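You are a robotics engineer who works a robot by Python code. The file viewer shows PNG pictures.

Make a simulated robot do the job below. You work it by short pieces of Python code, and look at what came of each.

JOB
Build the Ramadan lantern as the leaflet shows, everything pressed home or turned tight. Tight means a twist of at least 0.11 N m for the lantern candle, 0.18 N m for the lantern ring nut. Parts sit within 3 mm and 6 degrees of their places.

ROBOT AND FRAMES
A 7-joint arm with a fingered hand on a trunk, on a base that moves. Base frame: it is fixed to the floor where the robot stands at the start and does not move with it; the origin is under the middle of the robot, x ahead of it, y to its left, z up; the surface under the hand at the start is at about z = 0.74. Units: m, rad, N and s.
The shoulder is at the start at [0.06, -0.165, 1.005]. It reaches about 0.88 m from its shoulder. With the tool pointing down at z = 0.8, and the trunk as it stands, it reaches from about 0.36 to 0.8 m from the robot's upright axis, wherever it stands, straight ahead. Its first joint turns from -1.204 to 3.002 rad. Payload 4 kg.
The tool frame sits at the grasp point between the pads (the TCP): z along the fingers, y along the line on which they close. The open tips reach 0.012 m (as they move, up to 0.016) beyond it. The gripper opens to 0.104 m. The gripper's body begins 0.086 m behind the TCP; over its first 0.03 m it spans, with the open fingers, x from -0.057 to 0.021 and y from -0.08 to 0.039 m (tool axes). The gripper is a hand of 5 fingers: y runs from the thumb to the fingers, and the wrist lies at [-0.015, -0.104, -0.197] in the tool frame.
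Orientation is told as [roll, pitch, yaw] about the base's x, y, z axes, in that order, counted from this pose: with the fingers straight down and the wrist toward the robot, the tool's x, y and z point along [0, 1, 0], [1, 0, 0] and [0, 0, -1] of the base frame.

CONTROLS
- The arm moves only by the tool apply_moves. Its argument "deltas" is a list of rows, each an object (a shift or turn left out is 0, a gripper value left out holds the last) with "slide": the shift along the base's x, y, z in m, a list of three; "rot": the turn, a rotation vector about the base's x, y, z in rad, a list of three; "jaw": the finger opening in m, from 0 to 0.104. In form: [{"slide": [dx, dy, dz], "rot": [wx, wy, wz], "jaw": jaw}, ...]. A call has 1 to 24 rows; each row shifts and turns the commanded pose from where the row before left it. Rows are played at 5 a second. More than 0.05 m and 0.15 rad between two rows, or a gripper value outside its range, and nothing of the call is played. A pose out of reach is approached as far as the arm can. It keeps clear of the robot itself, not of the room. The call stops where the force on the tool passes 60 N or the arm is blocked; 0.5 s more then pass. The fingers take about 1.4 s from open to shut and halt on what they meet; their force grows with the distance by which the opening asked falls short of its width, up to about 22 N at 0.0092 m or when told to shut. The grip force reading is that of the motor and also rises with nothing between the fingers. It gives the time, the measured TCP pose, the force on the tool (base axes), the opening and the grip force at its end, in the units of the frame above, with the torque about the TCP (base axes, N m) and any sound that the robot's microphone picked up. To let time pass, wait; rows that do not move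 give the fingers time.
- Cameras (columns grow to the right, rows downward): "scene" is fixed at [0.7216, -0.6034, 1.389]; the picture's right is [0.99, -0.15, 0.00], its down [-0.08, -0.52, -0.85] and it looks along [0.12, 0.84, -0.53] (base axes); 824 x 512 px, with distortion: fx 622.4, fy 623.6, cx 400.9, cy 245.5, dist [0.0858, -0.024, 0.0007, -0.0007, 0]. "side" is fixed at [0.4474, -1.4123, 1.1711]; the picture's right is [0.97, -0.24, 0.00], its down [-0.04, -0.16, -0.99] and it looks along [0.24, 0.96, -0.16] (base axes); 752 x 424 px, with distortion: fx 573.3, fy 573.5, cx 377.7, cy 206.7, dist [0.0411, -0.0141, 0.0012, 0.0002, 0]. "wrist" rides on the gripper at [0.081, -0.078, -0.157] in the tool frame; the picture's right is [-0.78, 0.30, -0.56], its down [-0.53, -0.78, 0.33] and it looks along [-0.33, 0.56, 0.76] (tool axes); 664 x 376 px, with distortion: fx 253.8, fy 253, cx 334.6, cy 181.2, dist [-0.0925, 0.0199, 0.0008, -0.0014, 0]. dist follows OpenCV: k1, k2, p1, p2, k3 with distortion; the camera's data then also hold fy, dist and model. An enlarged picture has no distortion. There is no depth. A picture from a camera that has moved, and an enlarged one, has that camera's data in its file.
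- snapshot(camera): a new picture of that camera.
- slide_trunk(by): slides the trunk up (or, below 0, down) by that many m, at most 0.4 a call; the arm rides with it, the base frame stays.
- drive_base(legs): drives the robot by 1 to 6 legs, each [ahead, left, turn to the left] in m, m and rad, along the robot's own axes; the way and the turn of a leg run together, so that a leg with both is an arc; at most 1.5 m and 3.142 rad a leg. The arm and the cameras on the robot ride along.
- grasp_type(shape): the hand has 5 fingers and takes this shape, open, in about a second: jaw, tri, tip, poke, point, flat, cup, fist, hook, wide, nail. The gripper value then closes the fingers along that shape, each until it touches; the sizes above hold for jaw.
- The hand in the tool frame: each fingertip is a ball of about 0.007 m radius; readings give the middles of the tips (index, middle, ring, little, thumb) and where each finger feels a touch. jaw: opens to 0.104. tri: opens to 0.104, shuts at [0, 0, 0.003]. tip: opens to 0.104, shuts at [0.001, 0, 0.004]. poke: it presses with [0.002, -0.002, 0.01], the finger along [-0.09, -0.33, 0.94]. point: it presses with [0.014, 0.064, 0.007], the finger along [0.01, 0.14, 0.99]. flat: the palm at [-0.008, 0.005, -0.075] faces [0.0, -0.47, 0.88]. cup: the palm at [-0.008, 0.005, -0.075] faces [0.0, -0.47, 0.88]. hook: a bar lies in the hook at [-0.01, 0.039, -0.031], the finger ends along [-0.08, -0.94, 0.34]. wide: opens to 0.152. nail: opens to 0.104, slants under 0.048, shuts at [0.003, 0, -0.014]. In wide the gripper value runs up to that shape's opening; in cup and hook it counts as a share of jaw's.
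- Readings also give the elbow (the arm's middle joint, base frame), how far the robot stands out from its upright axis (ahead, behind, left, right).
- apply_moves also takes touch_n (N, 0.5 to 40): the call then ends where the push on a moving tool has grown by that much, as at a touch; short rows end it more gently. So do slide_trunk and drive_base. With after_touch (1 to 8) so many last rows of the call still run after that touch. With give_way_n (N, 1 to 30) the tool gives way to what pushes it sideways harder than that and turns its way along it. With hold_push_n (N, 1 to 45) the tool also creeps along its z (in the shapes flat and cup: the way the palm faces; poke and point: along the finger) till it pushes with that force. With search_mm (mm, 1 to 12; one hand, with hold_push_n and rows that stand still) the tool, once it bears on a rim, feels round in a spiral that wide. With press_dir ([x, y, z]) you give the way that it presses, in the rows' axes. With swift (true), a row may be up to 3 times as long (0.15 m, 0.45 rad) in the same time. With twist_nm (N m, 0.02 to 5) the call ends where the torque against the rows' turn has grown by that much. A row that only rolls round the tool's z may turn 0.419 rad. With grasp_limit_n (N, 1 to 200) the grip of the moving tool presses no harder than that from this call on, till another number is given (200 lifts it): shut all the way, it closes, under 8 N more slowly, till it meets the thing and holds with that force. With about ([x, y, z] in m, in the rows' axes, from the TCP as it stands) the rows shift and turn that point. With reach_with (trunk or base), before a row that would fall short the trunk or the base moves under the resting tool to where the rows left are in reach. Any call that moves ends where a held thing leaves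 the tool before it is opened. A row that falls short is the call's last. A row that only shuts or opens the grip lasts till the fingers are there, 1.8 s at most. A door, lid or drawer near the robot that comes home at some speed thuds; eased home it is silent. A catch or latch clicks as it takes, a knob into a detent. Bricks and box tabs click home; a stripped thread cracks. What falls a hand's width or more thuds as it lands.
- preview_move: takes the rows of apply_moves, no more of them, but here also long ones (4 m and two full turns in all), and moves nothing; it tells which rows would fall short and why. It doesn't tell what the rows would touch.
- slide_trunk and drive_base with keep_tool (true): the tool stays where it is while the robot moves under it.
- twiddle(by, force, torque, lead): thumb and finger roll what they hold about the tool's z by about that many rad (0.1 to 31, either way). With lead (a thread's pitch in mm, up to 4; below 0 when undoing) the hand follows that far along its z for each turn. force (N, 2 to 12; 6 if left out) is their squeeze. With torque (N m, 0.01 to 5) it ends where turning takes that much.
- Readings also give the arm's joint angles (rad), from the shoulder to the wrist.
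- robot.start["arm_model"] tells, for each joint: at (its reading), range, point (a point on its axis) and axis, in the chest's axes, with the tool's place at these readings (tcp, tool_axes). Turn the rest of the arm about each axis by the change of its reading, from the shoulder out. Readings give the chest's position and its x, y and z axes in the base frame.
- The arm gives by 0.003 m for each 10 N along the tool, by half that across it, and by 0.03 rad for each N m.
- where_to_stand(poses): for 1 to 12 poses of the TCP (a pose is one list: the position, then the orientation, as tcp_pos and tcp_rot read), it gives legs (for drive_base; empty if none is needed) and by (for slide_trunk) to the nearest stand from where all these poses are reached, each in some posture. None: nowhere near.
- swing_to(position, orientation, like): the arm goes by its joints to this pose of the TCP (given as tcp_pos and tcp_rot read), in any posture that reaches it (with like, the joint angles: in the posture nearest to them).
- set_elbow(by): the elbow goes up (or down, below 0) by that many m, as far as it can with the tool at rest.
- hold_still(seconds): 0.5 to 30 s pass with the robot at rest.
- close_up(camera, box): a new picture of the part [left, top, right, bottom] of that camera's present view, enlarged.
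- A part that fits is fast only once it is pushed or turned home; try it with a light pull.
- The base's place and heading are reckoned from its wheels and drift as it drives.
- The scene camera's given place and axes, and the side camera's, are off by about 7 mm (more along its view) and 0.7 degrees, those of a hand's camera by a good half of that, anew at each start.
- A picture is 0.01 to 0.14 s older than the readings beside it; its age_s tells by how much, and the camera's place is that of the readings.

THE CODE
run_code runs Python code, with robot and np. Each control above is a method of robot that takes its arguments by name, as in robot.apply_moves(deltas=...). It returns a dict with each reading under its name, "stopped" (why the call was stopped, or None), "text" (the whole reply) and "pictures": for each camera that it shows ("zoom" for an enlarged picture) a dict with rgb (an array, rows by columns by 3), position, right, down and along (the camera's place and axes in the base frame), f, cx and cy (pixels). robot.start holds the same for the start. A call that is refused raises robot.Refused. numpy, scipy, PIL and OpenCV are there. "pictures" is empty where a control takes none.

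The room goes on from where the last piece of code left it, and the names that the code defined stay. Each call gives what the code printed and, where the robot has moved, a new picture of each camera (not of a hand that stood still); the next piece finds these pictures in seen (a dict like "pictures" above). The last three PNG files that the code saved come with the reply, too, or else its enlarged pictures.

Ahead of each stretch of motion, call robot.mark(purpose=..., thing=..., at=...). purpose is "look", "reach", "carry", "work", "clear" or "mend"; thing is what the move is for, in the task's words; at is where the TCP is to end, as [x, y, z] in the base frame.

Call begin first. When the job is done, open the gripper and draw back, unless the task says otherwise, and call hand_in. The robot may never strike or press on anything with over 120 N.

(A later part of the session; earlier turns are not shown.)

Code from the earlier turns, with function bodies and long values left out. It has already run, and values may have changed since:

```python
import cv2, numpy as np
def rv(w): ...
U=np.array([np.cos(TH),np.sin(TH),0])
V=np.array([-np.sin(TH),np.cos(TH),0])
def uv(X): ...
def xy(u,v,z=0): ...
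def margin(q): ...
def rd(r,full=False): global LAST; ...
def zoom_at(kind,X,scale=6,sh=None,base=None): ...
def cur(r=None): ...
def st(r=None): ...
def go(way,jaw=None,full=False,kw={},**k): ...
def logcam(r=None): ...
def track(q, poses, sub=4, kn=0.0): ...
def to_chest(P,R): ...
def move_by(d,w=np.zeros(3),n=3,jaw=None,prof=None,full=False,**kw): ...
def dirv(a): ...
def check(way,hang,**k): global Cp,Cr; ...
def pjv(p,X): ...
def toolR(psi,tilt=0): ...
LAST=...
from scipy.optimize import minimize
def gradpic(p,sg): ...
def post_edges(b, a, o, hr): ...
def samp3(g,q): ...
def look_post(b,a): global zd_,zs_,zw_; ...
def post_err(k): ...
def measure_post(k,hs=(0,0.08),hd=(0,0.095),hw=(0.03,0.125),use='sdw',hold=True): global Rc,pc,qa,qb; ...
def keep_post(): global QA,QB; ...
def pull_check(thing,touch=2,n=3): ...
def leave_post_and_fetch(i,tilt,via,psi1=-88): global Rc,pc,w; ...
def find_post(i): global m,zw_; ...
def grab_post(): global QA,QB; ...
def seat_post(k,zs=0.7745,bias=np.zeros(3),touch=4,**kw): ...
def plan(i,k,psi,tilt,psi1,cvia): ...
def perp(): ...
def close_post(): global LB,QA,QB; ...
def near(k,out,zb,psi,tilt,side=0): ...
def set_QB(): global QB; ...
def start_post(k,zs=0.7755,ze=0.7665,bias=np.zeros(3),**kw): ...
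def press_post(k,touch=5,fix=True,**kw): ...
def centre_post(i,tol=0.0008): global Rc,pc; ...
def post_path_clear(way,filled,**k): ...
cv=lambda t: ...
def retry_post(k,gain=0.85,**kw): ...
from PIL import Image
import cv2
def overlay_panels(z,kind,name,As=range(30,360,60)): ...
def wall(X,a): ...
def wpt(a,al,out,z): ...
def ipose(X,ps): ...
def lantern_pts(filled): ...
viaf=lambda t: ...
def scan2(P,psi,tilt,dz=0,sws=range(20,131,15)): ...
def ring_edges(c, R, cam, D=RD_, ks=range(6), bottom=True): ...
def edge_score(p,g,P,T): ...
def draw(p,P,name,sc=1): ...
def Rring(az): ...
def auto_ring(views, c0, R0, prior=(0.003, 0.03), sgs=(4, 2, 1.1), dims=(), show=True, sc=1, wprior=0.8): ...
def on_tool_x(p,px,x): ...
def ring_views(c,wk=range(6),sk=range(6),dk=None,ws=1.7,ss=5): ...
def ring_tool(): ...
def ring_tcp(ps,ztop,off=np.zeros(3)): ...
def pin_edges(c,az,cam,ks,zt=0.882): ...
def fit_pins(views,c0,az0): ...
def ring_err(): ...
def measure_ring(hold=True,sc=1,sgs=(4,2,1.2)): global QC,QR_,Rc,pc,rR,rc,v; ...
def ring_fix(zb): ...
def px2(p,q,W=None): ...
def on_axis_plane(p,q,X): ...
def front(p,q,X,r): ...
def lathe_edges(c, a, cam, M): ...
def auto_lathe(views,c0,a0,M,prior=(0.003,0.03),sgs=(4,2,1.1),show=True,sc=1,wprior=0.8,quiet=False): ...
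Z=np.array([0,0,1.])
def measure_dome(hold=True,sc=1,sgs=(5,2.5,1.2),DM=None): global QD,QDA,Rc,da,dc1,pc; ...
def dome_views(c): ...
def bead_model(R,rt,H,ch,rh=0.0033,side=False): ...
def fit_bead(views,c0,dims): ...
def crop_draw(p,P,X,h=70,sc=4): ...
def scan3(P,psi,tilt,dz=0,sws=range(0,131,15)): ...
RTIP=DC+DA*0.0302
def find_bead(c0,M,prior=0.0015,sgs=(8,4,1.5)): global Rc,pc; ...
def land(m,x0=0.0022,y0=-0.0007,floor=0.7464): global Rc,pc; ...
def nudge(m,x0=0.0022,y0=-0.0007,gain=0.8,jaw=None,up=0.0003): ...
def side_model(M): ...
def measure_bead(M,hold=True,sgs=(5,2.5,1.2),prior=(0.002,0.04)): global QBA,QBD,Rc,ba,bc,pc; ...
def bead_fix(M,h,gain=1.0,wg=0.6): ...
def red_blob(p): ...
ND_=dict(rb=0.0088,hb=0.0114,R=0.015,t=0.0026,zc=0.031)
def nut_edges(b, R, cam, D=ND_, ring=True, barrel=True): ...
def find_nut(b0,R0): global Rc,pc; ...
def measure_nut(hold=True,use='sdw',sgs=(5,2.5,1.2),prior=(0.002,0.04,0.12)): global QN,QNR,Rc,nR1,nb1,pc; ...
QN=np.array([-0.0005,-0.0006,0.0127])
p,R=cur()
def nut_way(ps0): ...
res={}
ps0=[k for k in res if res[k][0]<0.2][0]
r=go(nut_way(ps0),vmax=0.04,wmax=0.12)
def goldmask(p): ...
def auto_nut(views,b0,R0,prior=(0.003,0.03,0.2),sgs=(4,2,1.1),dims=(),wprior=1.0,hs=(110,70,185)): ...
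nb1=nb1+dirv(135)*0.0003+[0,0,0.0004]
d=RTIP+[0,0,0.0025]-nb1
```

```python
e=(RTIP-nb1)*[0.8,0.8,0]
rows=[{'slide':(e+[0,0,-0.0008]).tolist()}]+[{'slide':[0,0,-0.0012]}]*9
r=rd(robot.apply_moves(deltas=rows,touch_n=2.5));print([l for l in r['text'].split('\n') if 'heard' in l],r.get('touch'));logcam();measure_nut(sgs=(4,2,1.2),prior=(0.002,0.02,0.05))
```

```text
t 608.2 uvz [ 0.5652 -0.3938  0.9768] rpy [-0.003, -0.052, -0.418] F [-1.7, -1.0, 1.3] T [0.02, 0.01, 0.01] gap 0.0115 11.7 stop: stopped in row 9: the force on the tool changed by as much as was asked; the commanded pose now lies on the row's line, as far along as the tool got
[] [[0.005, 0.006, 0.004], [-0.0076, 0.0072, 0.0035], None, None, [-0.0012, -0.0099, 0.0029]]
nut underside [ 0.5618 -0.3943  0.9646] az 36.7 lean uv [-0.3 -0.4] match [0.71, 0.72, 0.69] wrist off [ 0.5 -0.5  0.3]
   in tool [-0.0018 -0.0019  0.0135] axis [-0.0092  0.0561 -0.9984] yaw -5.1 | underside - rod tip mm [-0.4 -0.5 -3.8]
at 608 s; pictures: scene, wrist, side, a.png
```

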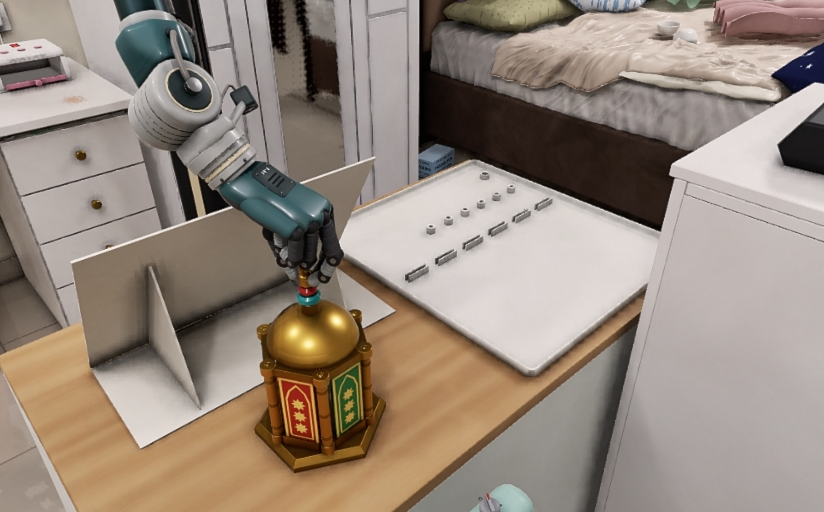

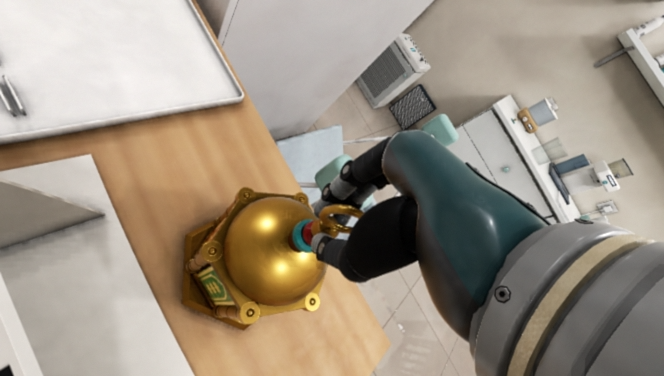

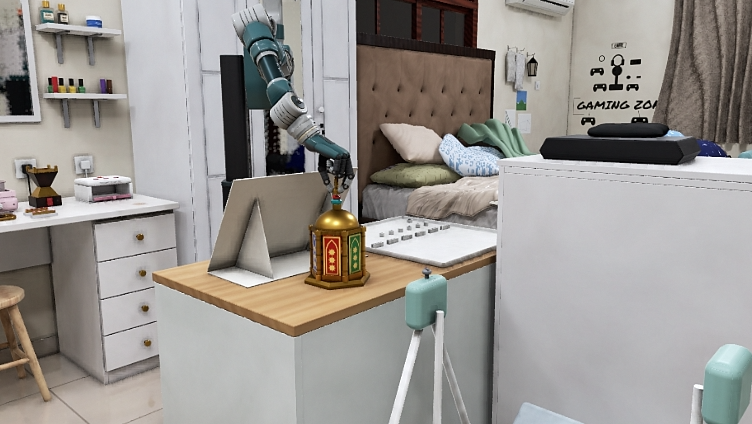

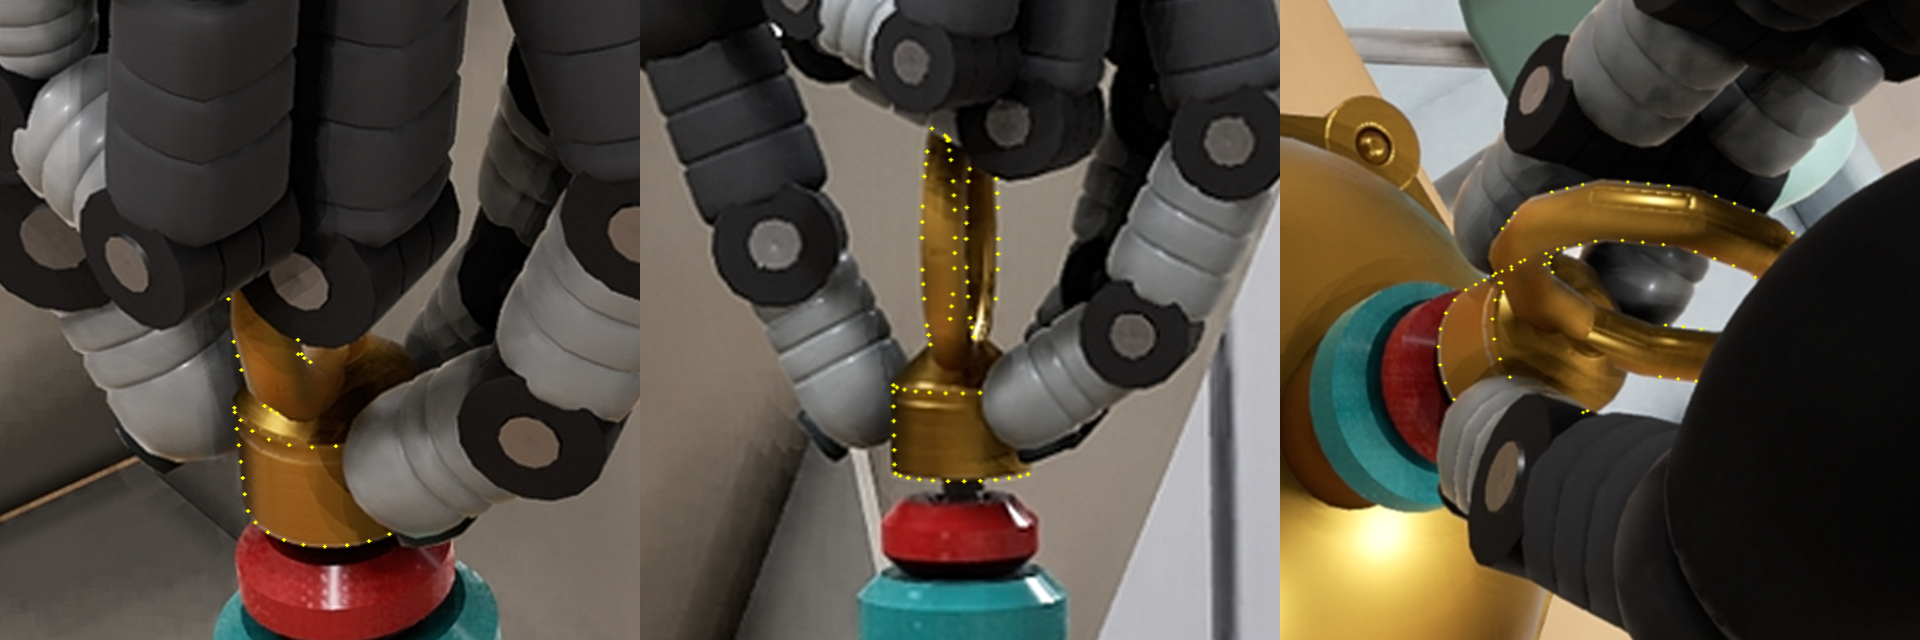

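```python
GP=np.array([0.0,-0.0003,0.0035])
def turn(deg,step=0.14,corr=np.zeros(3),dz=0.0,**kw):
    p,R=cur();n=max(2,int(np.ceil(abs(np.radians(deg))/step+0.8)));w=np.ones(n);w[0]=0.6;w[-1]=0.6;w/=w.sum();o=R@GP;rows=[]
    for a in w:
        q=rv(Z*np.radians(deg)*a);rows.append({'slide':(o-q@o+corr*a+Z*dz*a).tolist(),'rot':(Z*np.radians(deg)*a).tolist()});o=q@o
    r=rd(robot.apply_moves(deltas=rows,**kw));st();print([l for l in r['text'].split('\n') if 'heard' in l or 'reach' in l],r.get('touch'));logcam();return r
robot.mark(purpose='work',thing='ring nut',at=cur()[0].tolist())
r=turn(-80,corr=np.array([-0.0005,-0.0003,0]),hold_push_n=3,press_dir=[0,0,-1],twist_nm=0.14)
measure_nut(sgs=(4,2,1.2),prior=(0.002,0.02,0.15))
```

```text
t 610.8 uvz [ 0.5647 -0.394   0.9767] rpy [-0.005, -0.05, -1.812] F [-1.4, -1.7, 3.4] T [-0.02, 0.01, 0.04] gap 0.0106 12.4 stop: None
   psi -138.0 sw 54 q [ 0.862  1.817 -1.56   1.559  0.885 -0.922  1.881] elbow [ 0.5475 -0.0656  1.3657] chest z 1.3258 leaflet hand 0.101
[] [[0.0057, 0.0057, 0.0043], [-0.0066, 0.0082, 0.0031], None, None, [-0.0003, -0.0089, 0.0016]]
nut underside [ 0.5626 -0.3938  0.9635] az -41.6 lean uv [-1.1  0.4] match [0.79, 0.6, 0.69] wrist off [-0.4 -0.3 -0.3]
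   in tool [-0.0012 -0.0002  0.0126] axis [-0.0233  0.0604 -0.9979] yaw -6.4 | underside - rod tip mm [ 0.4  0.  -5. ]
at 611 s; pictures: scene, wrist, side, a.png
```

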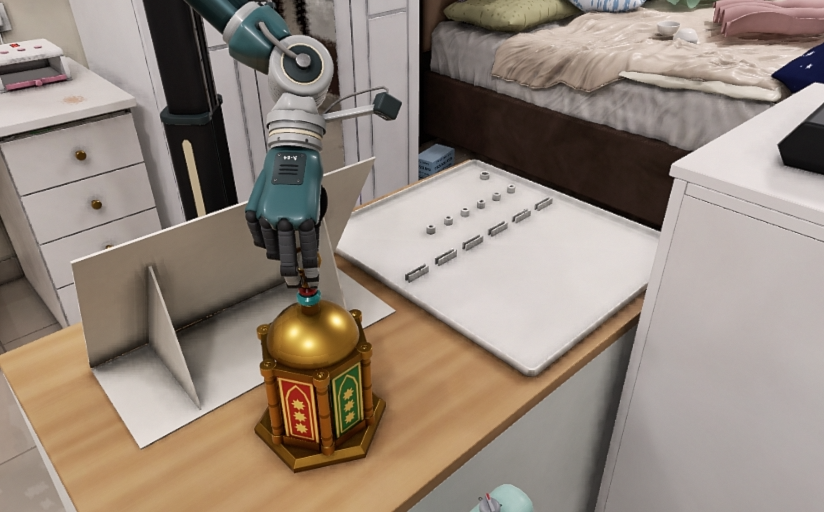

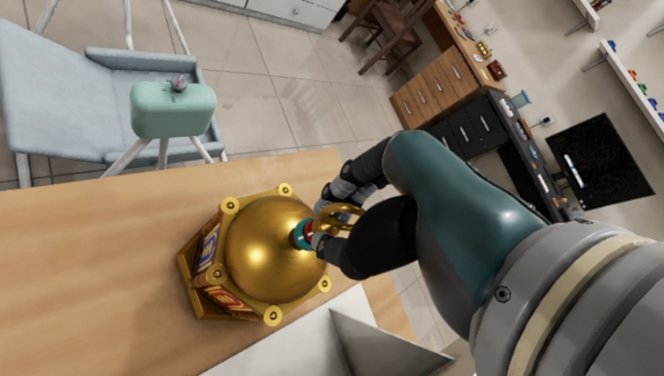

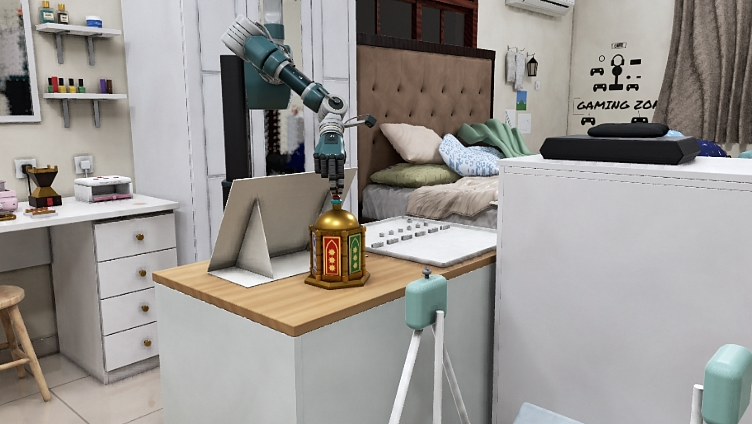

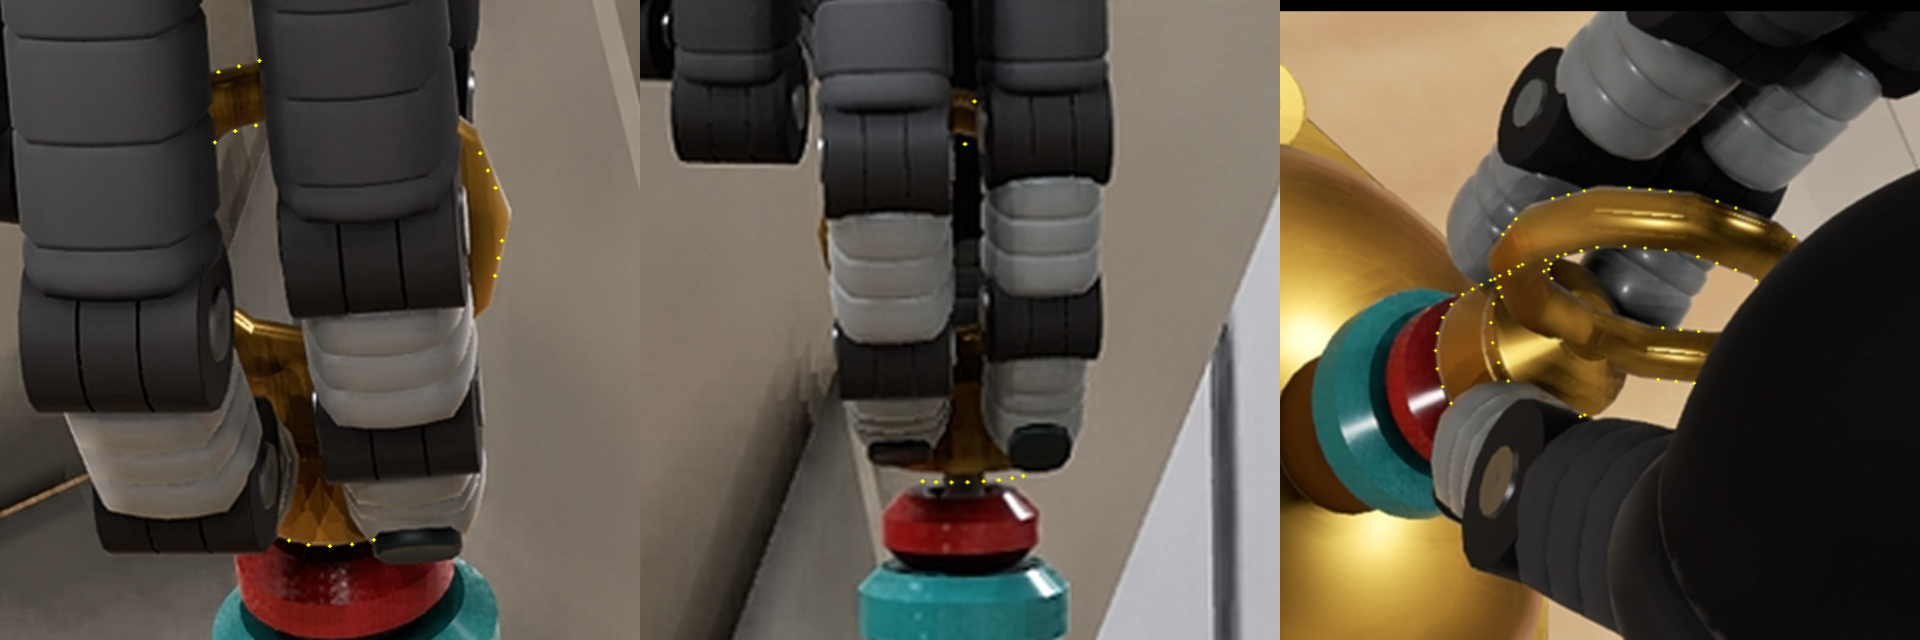

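```python
import inspect
print(LAST['text'])
measure_nut()
z1=zoom_at('side',RTIP+Z*0.005,6);z2=zoom_at('scene',RTIP+Z*0.005,6)
from PIL import Image
Image.fromarray(z1['rgb']).save('b.png');Image.fromarray(z2['rgb']).save('c.png')
```

```text
time: 610.8
tcp_pos: [0.6885, -0.0085, 0.9767]
tcp_rot: [-0.005, -0.05, -1.812]
contact_force: [-1.4, -1.7, 3.4]
torque: [-0.02, 0.01, 0.04]
finger_gap: 0.0106
finger_force: 12.4
shape: tri
fingertips: [[0.0091, 0.0109, 0.0043], [-0.0082, 0.0117, 0.0033], [-0.025, -0.004, -0.0653], [-0.0367, -0.0047, -0.0704], [0.0, -0.0139, 0.0021]]
touch: [[0.0057, 0.0057, 0.0043], [-0.0066, 0.0082, 0.0031], -, -, [-0.0003, -0.0089, 0.0016]]
joint angles: [0.862, 1.817, -1.56, 1.559, 0.885, -0.922, 1.881]
elbow: [0.4897, 0.2535, 1.3657]
joints allow a turn about the tool's z of: [1.745, -0.873]
trunk travel left (down, up): [-0.82, 0.09]
robot x, y, heading: [0.5623, 0.7448, -0.174]
stands out: [0.297, 0.24, 0.24, 0.771]
chest position: [0.5642, 0.739, 1.3258]
chest axes: [[0.985, -0.1723, -0.0005], [0.1723, 0.985, 0.0049], [-0.0004, -0.005, 1.0]]
nut underside [ 0.5623 -0.3944  0.9642] az -41.3 lean uv [-1.2  0.6] match [0.76, 0.72, 0.69] wrist off [-0.   0.3 -0.7]
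   in tool [-0.0009  0.0006  0.0119] axis [-0.0265  0.0585 -0.9979] yaw -6.7 | underside - rod tip mm [ 0.  -0.6 -4.3]
at 611 s; pictures: a.png, b.png, c.png
```

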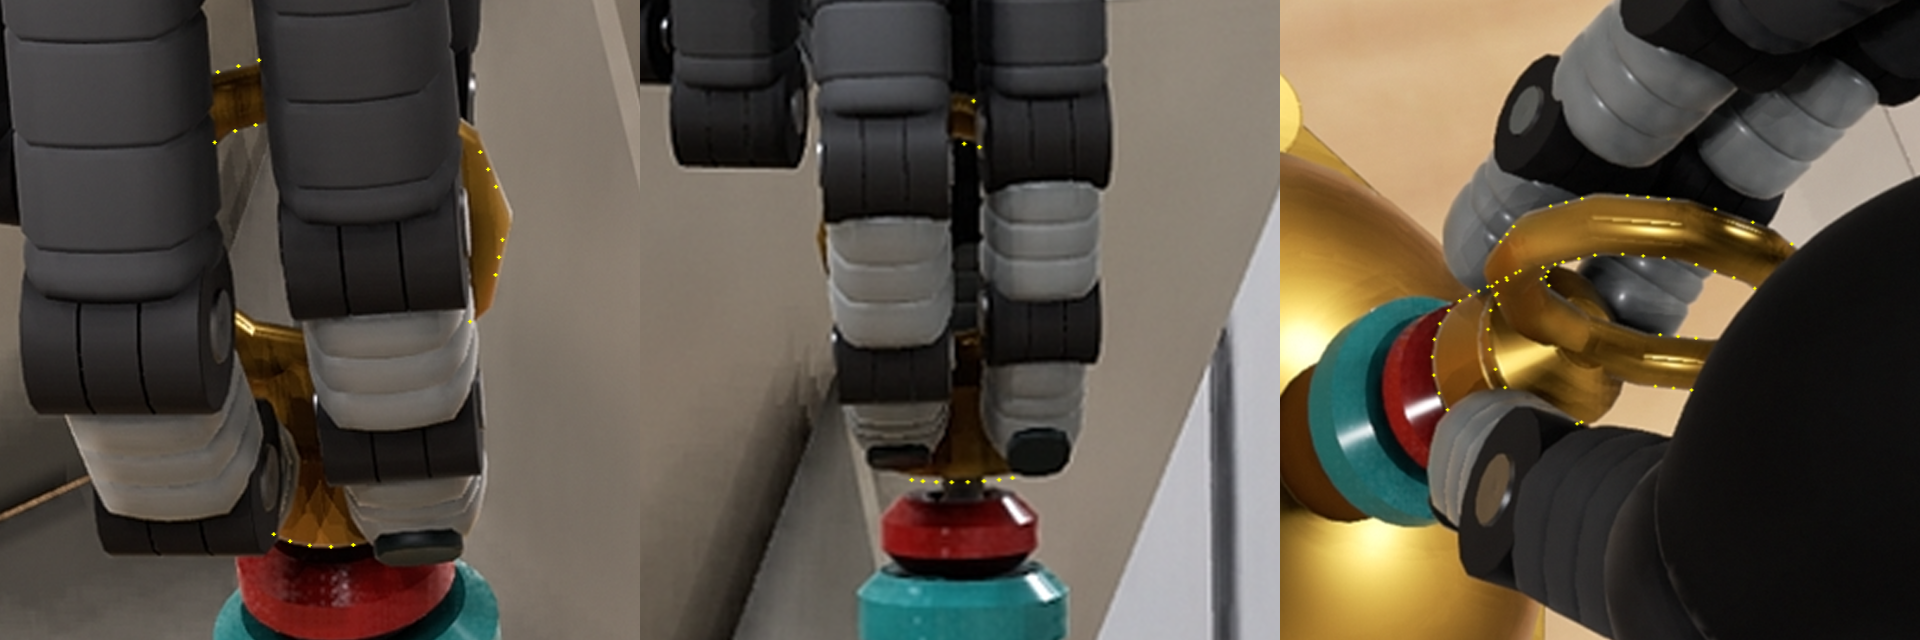

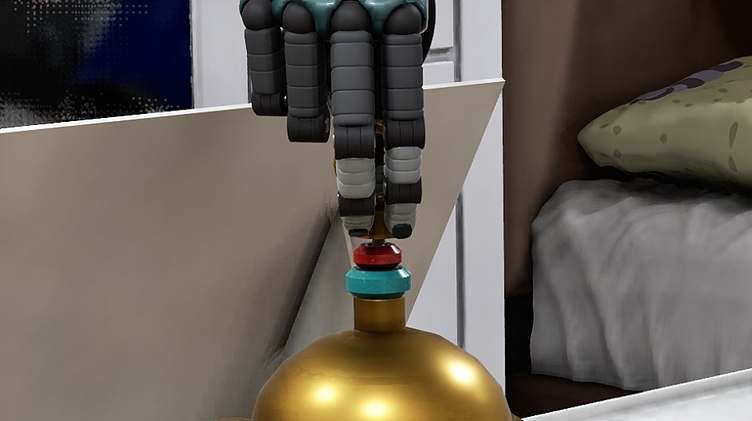

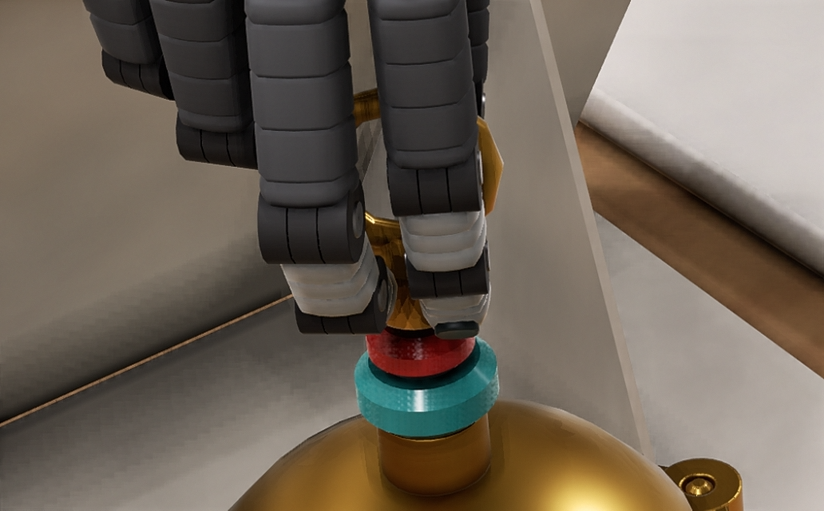

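```python
robot.mark(purpose='work',thing='lantern ring nut',at=cur()[0].tolist())
r=turn(-82,corr=np.array([-0.0004,-0.0005,0]),hold_push_n=3,press_dir=[0,0,-1],twist_nm=0.14)
print(r['text'])
measure_nut()
z1=zoom_at('side',RTIP+Z*0.005,6);z2=zoom_at('scene',RTIP+Z*0.005,6)
Image.fromarray(z1['rgb']).save('b.png');Image.fromarray(z2['rgb']).save('c.png')
```

```text
t 613.6 uvz [ 0.5653 -0.3947  0.9735] rpy [-0.004, -0.057, 3.036] F [-0.8, -1.7, 2.9] T [0.0, 0.04, -0.01] gap 0.0094 11.8 stop: None
   psi 139.7 sw 72 q [ 0.958  1.351 -1.347  0.74   1.314 -1.765  2.45 ] elbow [ 0.6444 -0.151   1.2727] chest z 1.3258 leaflet hand 0.155
[] [[0.0071, 0.0076, 0.0035], [-0.0059, 0.0081, 0.0037], None, None, [-0.0002, -0.0084, 0.0023]]
time: 613.6
tcp_pos: [0.6894, -0.0087, 0.9735]
tcp_rot: [-0.004, -0.057, 3.036]
contact_force: [-0.8, -1.7, 2.9]
torque: [0.0, 0.04, -0.01]
finger_gap: 0.0094
finger_force: 11.8
shape: tri
fingertips: [[0.009, 0.0102, 0.0043], [-0.0112, 0.0107, 0.0031], [-0.025, -0.004, -0.0653], [-0.0367, -0.0047, -0.0704], [-0.0007, -0.0133, 0.0027]]
touch: [[0.0071, 0.0076, 0.0035], [-0.0059, 0.0081, 0.0037], -, -, [-0.0002, -0.0084, 0.0023]]
joint angles: [0.958, 1.351, -1.347, 0.74, 1.314, -1.765, 2.45]
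elbow: [0.6179, 0.2373, 1.2727]
joints allow a turn about the tool's z of: [0.175, -2.094]
trunk travel left (down, up): [-0.82, 0.09]
robot x, y, heading: [0.5622, 0.7448, -0.174]
stands out: [0.43, 0.24, 0.24, 0.754]
chest position: [0.5654, 0.739, 1.3258]
chest axes: [[0.9851, -0.1722, -0.0011], [0.1722, 0.985, 0.005], [0.0003, -0.0051, 1.0]]
nut underside [ 0.5627 -0.3931  0.9634] az -117.9 lean uv [0.6 0.9] match [0.66, 0.71, 0.63] wrist off [-0.6  0.8  0.4]
   in tool [0.0003 0.0004 0.0124] axis [-0.0231  0.0611 -0.9979] yaw -12.3 | underside - rod tip mm [ 0.4  0.7 -5.1]
at 614 s; pictures: scene, wrist, side, a.png, b.png, c.png
```

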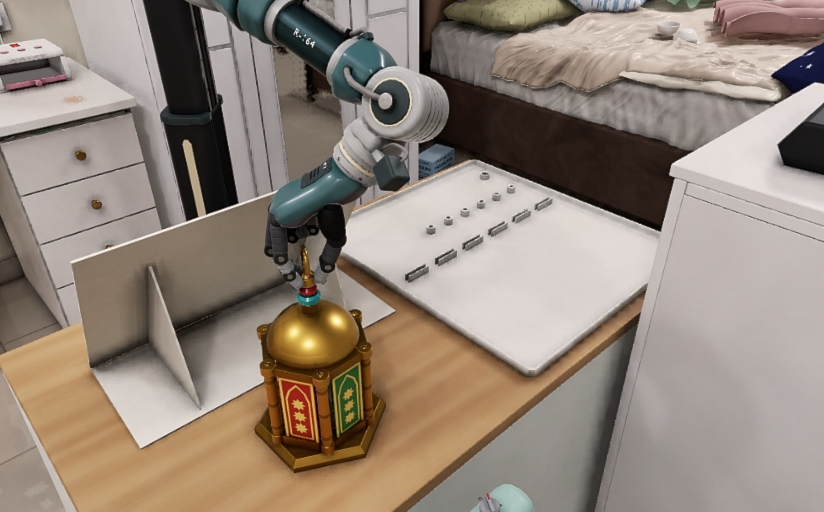

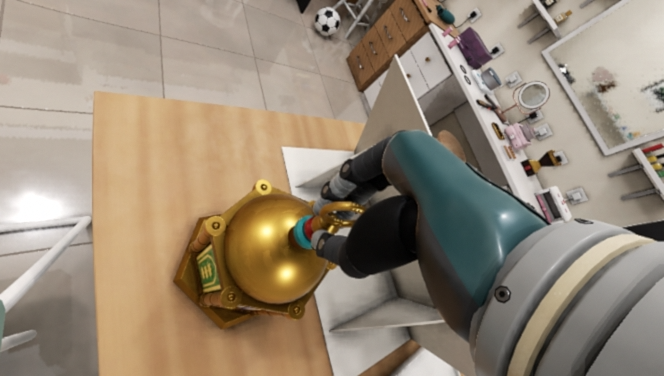

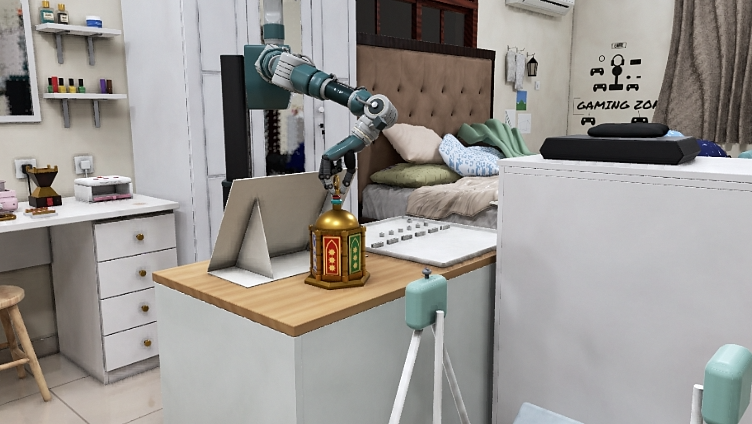

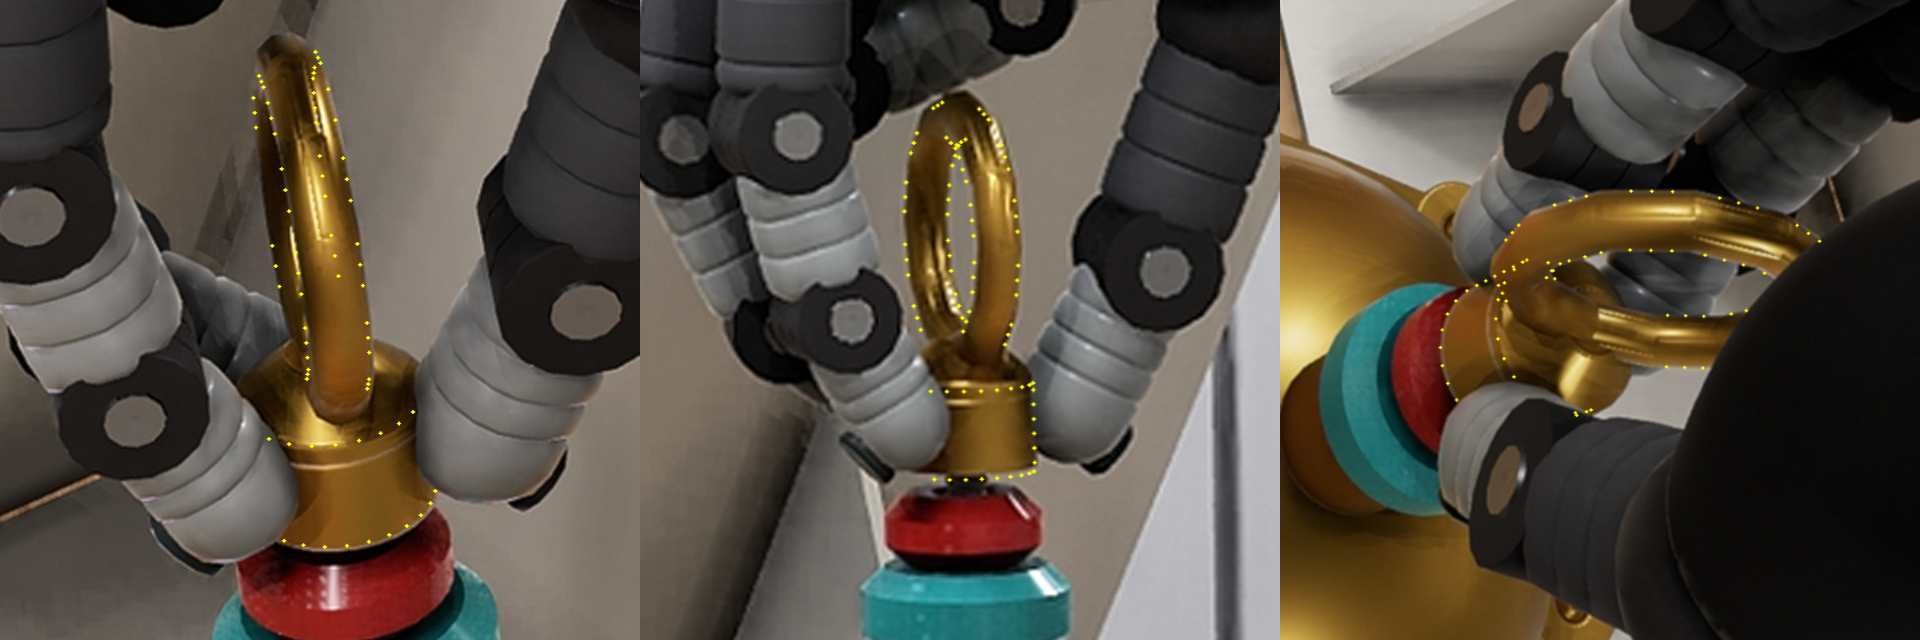

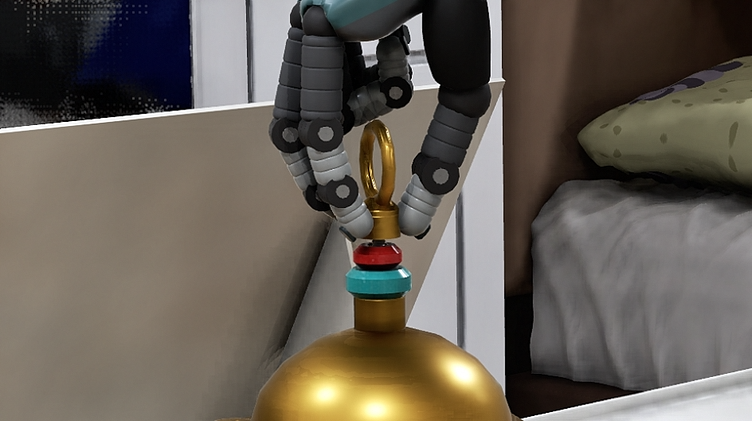

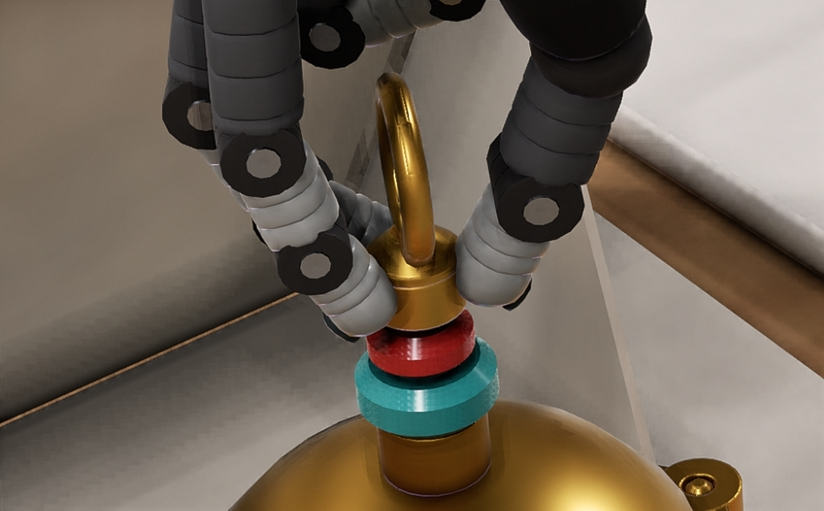

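```python
ZS0,ZC0=z1,z2
r=pull_check('lantern ring nut',touch=5,n=3)
z1=zoom_at('side',RTIP+Z*0.005,6);z2=zoom_at('scene',RTIP+Z*0.005,6)
def pair(a,b,box,s=6):
    return np.hstack([np.array(Image.fromarray(x['rgb']).crop(box).resize(((box[2]-box[0])*s,(box[3]-box[1])*s),Image.BICUBIC)) for x in (a,b)])
Image.fromarray(pair(ZS0,z1,(325,185,435,305),7)).save('b.png');Image.fromarray(pair(ZC0,z2,(330,220,510,400),4)).save('c.png')
```

```text
t 615.4 uvz [ 0.5666 -0.3931  0.9787] rpy [-0.004, -0.054, 3.04] F [0.7, -0.1, -1.7] T [-0.03, -0.01, 0.0] gap 0.0094 12.1 stop: None
['heard: pop']
at 616 s; pictures: scene, wrist, side, b.png, c.png
```

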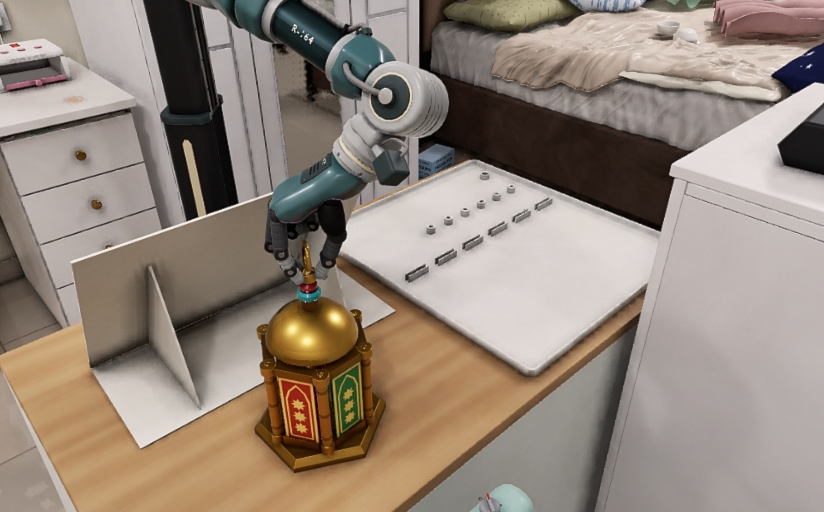

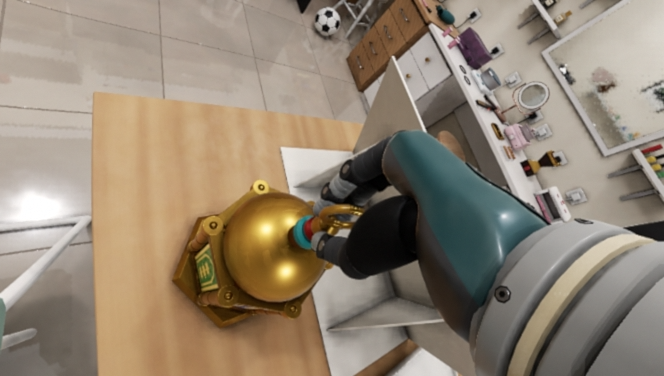

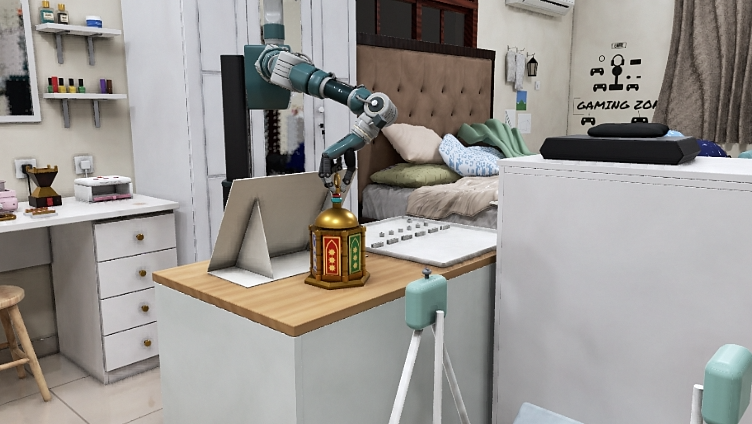

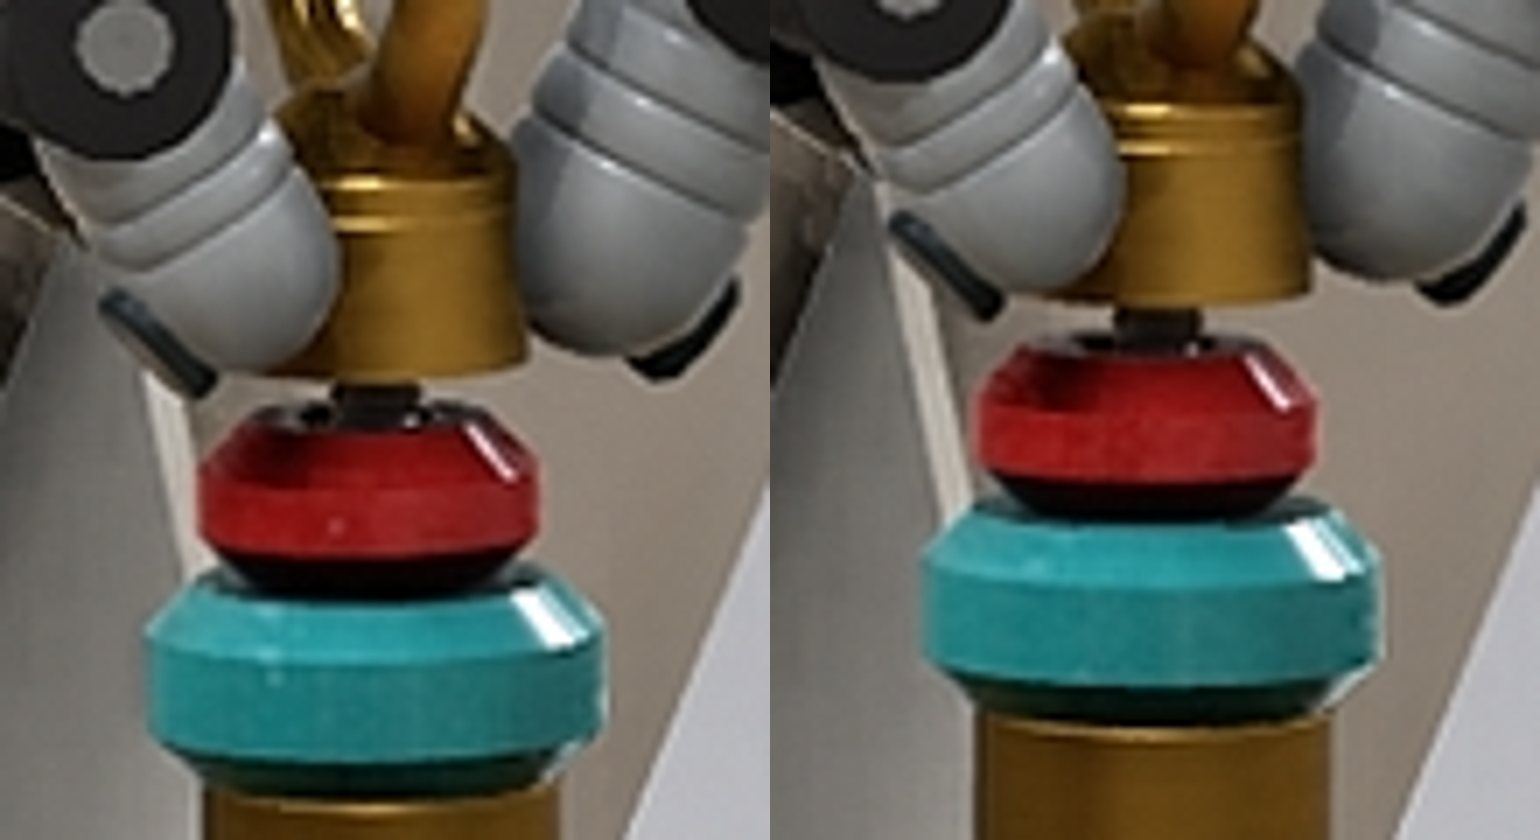

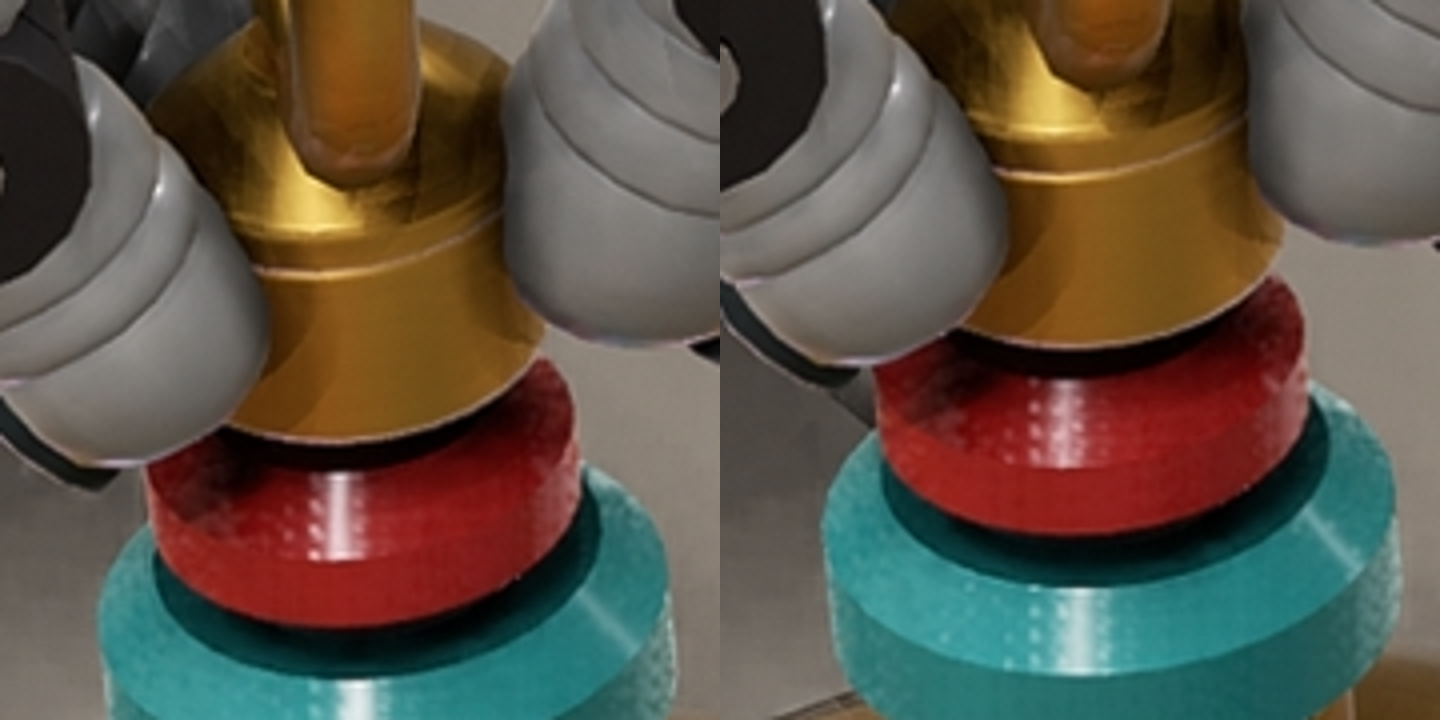

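```python
print(LAST['text'])
X=xy(0.562,-0.394,0.87)
a=zoom_at('side',X,5);b=zoom_at('scene',X,4)
Image.fromarray(a['rgb']).resize((1504,848),Image.BICUBIC).save('b.png');Image.fromarray(b['rgb']).resize((1648,1024),Image.BICUBIC).save('c.png')
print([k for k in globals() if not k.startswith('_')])
```

```text
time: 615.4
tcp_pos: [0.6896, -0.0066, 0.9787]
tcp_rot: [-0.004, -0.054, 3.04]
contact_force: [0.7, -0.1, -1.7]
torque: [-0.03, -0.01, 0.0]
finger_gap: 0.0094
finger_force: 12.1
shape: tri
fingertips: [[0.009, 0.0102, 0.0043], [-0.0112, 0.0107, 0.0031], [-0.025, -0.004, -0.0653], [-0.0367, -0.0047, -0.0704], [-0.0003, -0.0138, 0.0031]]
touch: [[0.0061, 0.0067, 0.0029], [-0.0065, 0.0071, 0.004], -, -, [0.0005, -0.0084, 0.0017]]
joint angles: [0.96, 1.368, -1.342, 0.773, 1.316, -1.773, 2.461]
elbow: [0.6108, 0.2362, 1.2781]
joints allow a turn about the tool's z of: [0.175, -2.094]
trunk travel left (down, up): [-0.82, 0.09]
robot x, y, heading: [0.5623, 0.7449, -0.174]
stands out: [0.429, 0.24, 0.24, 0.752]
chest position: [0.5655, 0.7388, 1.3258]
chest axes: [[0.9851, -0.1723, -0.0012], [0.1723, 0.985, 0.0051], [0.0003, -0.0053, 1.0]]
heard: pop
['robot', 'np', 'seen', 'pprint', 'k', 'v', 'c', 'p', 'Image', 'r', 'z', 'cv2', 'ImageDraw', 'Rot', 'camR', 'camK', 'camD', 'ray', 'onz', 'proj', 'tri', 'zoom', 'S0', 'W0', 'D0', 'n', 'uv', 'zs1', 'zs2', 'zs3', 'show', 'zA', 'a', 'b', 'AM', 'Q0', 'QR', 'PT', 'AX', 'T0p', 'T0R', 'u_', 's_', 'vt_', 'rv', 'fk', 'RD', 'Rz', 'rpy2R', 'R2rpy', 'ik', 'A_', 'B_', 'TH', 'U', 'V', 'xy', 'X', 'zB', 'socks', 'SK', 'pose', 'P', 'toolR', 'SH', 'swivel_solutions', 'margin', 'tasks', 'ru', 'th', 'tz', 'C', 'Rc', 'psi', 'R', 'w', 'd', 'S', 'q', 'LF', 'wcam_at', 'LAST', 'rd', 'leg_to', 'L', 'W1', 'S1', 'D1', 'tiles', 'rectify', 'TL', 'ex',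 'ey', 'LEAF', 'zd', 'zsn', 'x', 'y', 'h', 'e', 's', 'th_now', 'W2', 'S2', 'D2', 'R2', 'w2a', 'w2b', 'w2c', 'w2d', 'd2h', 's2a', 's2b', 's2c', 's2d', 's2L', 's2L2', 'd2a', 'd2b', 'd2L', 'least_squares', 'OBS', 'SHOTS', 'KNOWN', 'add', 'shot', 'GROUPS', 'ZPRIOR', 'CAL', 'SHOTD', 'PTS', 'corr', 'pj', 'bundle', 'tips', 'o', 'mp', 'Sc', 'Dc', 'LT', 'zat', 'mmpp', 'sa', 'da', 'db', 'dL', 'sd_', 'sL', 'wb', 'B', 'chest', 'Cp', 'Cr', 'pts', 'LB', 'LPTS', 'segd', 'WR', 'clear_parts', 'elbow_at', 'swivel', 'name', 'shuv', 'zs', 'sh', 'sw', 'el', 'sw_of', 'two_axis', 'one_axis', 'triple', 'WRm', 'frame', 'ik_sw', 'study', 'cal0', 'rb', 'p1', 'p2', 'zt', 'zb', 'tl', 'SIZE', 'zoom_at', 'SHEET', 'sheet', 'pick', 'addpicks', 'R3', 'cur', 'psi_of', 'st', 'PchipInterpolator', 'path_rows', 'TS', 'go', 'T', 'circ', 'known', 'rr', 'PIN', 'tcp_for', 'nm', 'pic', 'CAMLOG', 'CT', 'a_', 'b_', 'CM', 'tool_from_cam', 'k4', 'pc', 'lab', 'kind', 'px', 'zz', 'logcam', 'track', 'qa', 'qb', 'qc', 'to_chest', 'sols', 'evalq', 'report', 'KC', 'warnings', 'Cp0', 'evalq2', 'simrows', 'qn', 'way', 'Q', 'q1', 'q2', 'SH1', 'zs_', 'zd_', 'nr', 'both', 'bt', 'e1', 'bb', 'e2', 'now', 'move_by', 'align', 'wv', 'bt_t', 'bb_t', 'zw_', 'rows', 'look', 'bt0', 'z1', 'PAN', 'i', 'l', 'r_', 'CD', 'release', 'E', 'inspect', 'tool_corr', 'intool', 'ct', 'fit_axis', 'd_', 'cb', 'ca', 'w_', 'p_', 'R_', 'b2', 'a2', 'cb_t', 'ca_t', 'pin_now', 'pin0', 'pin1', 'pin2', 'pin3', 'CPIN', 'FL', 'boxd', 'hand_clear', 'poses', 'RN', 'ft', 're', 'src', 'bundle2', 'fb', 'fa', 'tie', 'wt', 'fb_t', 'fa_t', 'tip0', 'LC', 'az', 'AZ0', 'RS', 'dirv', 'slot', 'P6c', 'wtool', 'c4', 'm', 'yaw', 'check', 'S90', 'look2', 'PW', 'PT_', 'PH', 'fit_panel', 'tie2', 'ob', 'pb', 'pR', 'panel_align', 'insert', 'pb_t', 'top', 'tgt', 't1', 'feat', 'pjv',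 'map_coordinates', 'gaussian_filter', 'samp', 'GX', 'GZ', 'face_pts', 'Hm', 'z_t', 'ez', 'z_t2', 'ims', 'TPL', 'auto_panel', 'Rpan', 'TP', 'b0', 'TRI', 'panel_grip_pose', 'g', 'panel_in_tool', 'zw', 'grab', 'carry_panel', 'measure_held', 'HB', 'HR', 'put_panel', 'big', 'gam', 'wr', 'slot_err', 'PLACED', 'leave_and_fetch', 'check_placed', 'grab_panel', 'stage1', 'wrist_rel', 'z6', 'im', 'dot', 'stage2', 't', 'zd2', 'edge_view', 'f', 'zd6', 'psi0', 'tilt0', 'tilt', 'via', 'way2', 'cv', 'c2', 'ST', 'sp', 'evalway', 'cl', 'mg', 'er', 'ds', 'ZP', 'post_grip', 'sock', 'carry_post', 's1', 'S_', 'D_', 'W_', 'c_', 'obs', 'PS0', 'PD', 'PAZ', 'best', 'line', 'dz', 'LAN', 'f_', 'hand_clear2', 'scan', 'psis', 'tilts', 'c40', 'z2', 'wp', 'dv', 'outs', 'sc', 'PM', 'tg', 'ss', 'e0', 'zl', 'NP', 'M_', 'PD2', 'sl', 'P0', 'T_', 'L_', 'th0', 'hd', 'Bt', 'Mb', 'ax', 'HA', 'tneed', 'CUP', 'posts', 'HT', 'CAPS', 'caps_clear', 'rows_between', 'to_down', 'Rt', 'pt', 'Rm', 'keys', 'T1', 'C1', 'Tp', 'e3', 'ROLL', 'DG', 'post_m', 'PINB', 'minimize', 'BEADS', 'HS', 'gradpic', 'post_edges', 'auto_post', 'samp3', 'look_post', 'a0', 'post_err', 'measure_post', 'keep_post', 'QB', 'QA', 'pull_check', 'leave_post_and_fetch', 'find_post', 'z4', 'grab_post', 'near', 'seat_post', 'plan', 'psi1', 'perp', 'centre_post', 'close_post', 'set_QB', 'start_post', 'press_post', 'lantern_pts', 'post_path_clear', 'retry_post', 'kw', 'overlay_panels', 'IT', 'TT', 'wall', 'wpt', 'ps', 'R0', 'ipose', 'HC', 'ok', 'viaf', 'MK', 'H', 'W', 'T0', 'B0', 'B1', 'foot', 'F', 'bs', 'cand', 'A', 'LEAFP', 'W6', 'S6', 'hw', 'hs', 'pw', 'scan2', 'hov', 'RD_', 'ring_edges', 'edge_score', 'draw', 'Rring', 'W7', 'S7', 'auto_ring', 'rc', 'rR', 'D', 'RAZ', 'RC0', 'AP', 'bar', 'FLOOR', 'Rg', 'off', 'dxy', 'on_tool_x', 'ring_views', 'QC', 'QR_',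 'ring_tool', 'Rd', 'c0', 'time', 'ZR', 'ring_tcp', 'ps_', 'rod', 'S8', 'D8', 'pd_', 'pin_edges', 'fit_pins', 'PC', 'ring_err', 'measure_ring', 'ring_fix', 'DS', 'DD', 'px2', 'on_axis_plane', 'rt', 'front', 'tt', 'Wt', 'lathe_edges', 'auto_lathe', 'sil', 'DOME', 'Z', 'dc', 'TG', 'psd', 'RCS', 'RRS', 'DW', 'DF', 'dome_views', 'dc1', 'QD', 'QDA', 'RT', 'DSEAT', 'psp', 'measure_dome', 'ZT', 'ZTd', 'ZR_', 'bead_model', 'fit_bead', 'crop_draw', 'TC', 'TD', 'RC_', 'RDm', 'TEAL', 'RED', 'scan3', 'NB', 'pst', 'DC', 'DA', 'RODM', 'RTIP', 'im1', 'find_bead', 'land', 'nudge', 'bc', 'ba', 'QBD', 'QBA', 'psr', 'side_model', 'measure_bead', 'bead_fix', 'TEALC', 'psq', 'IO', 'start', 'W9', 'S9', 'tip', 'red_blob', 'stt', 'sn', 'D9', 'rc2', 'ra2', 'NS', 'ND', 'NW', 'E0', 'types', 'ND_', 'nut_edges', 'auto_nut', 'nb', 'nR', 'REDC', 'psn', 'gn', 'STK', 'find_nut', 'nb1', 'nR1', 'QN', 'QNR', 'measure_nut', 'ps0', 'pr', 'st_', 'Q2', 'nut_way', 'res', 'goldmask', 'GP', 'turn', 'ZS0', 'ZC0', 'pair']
at 616 s; pictures: b.png, c.png
```

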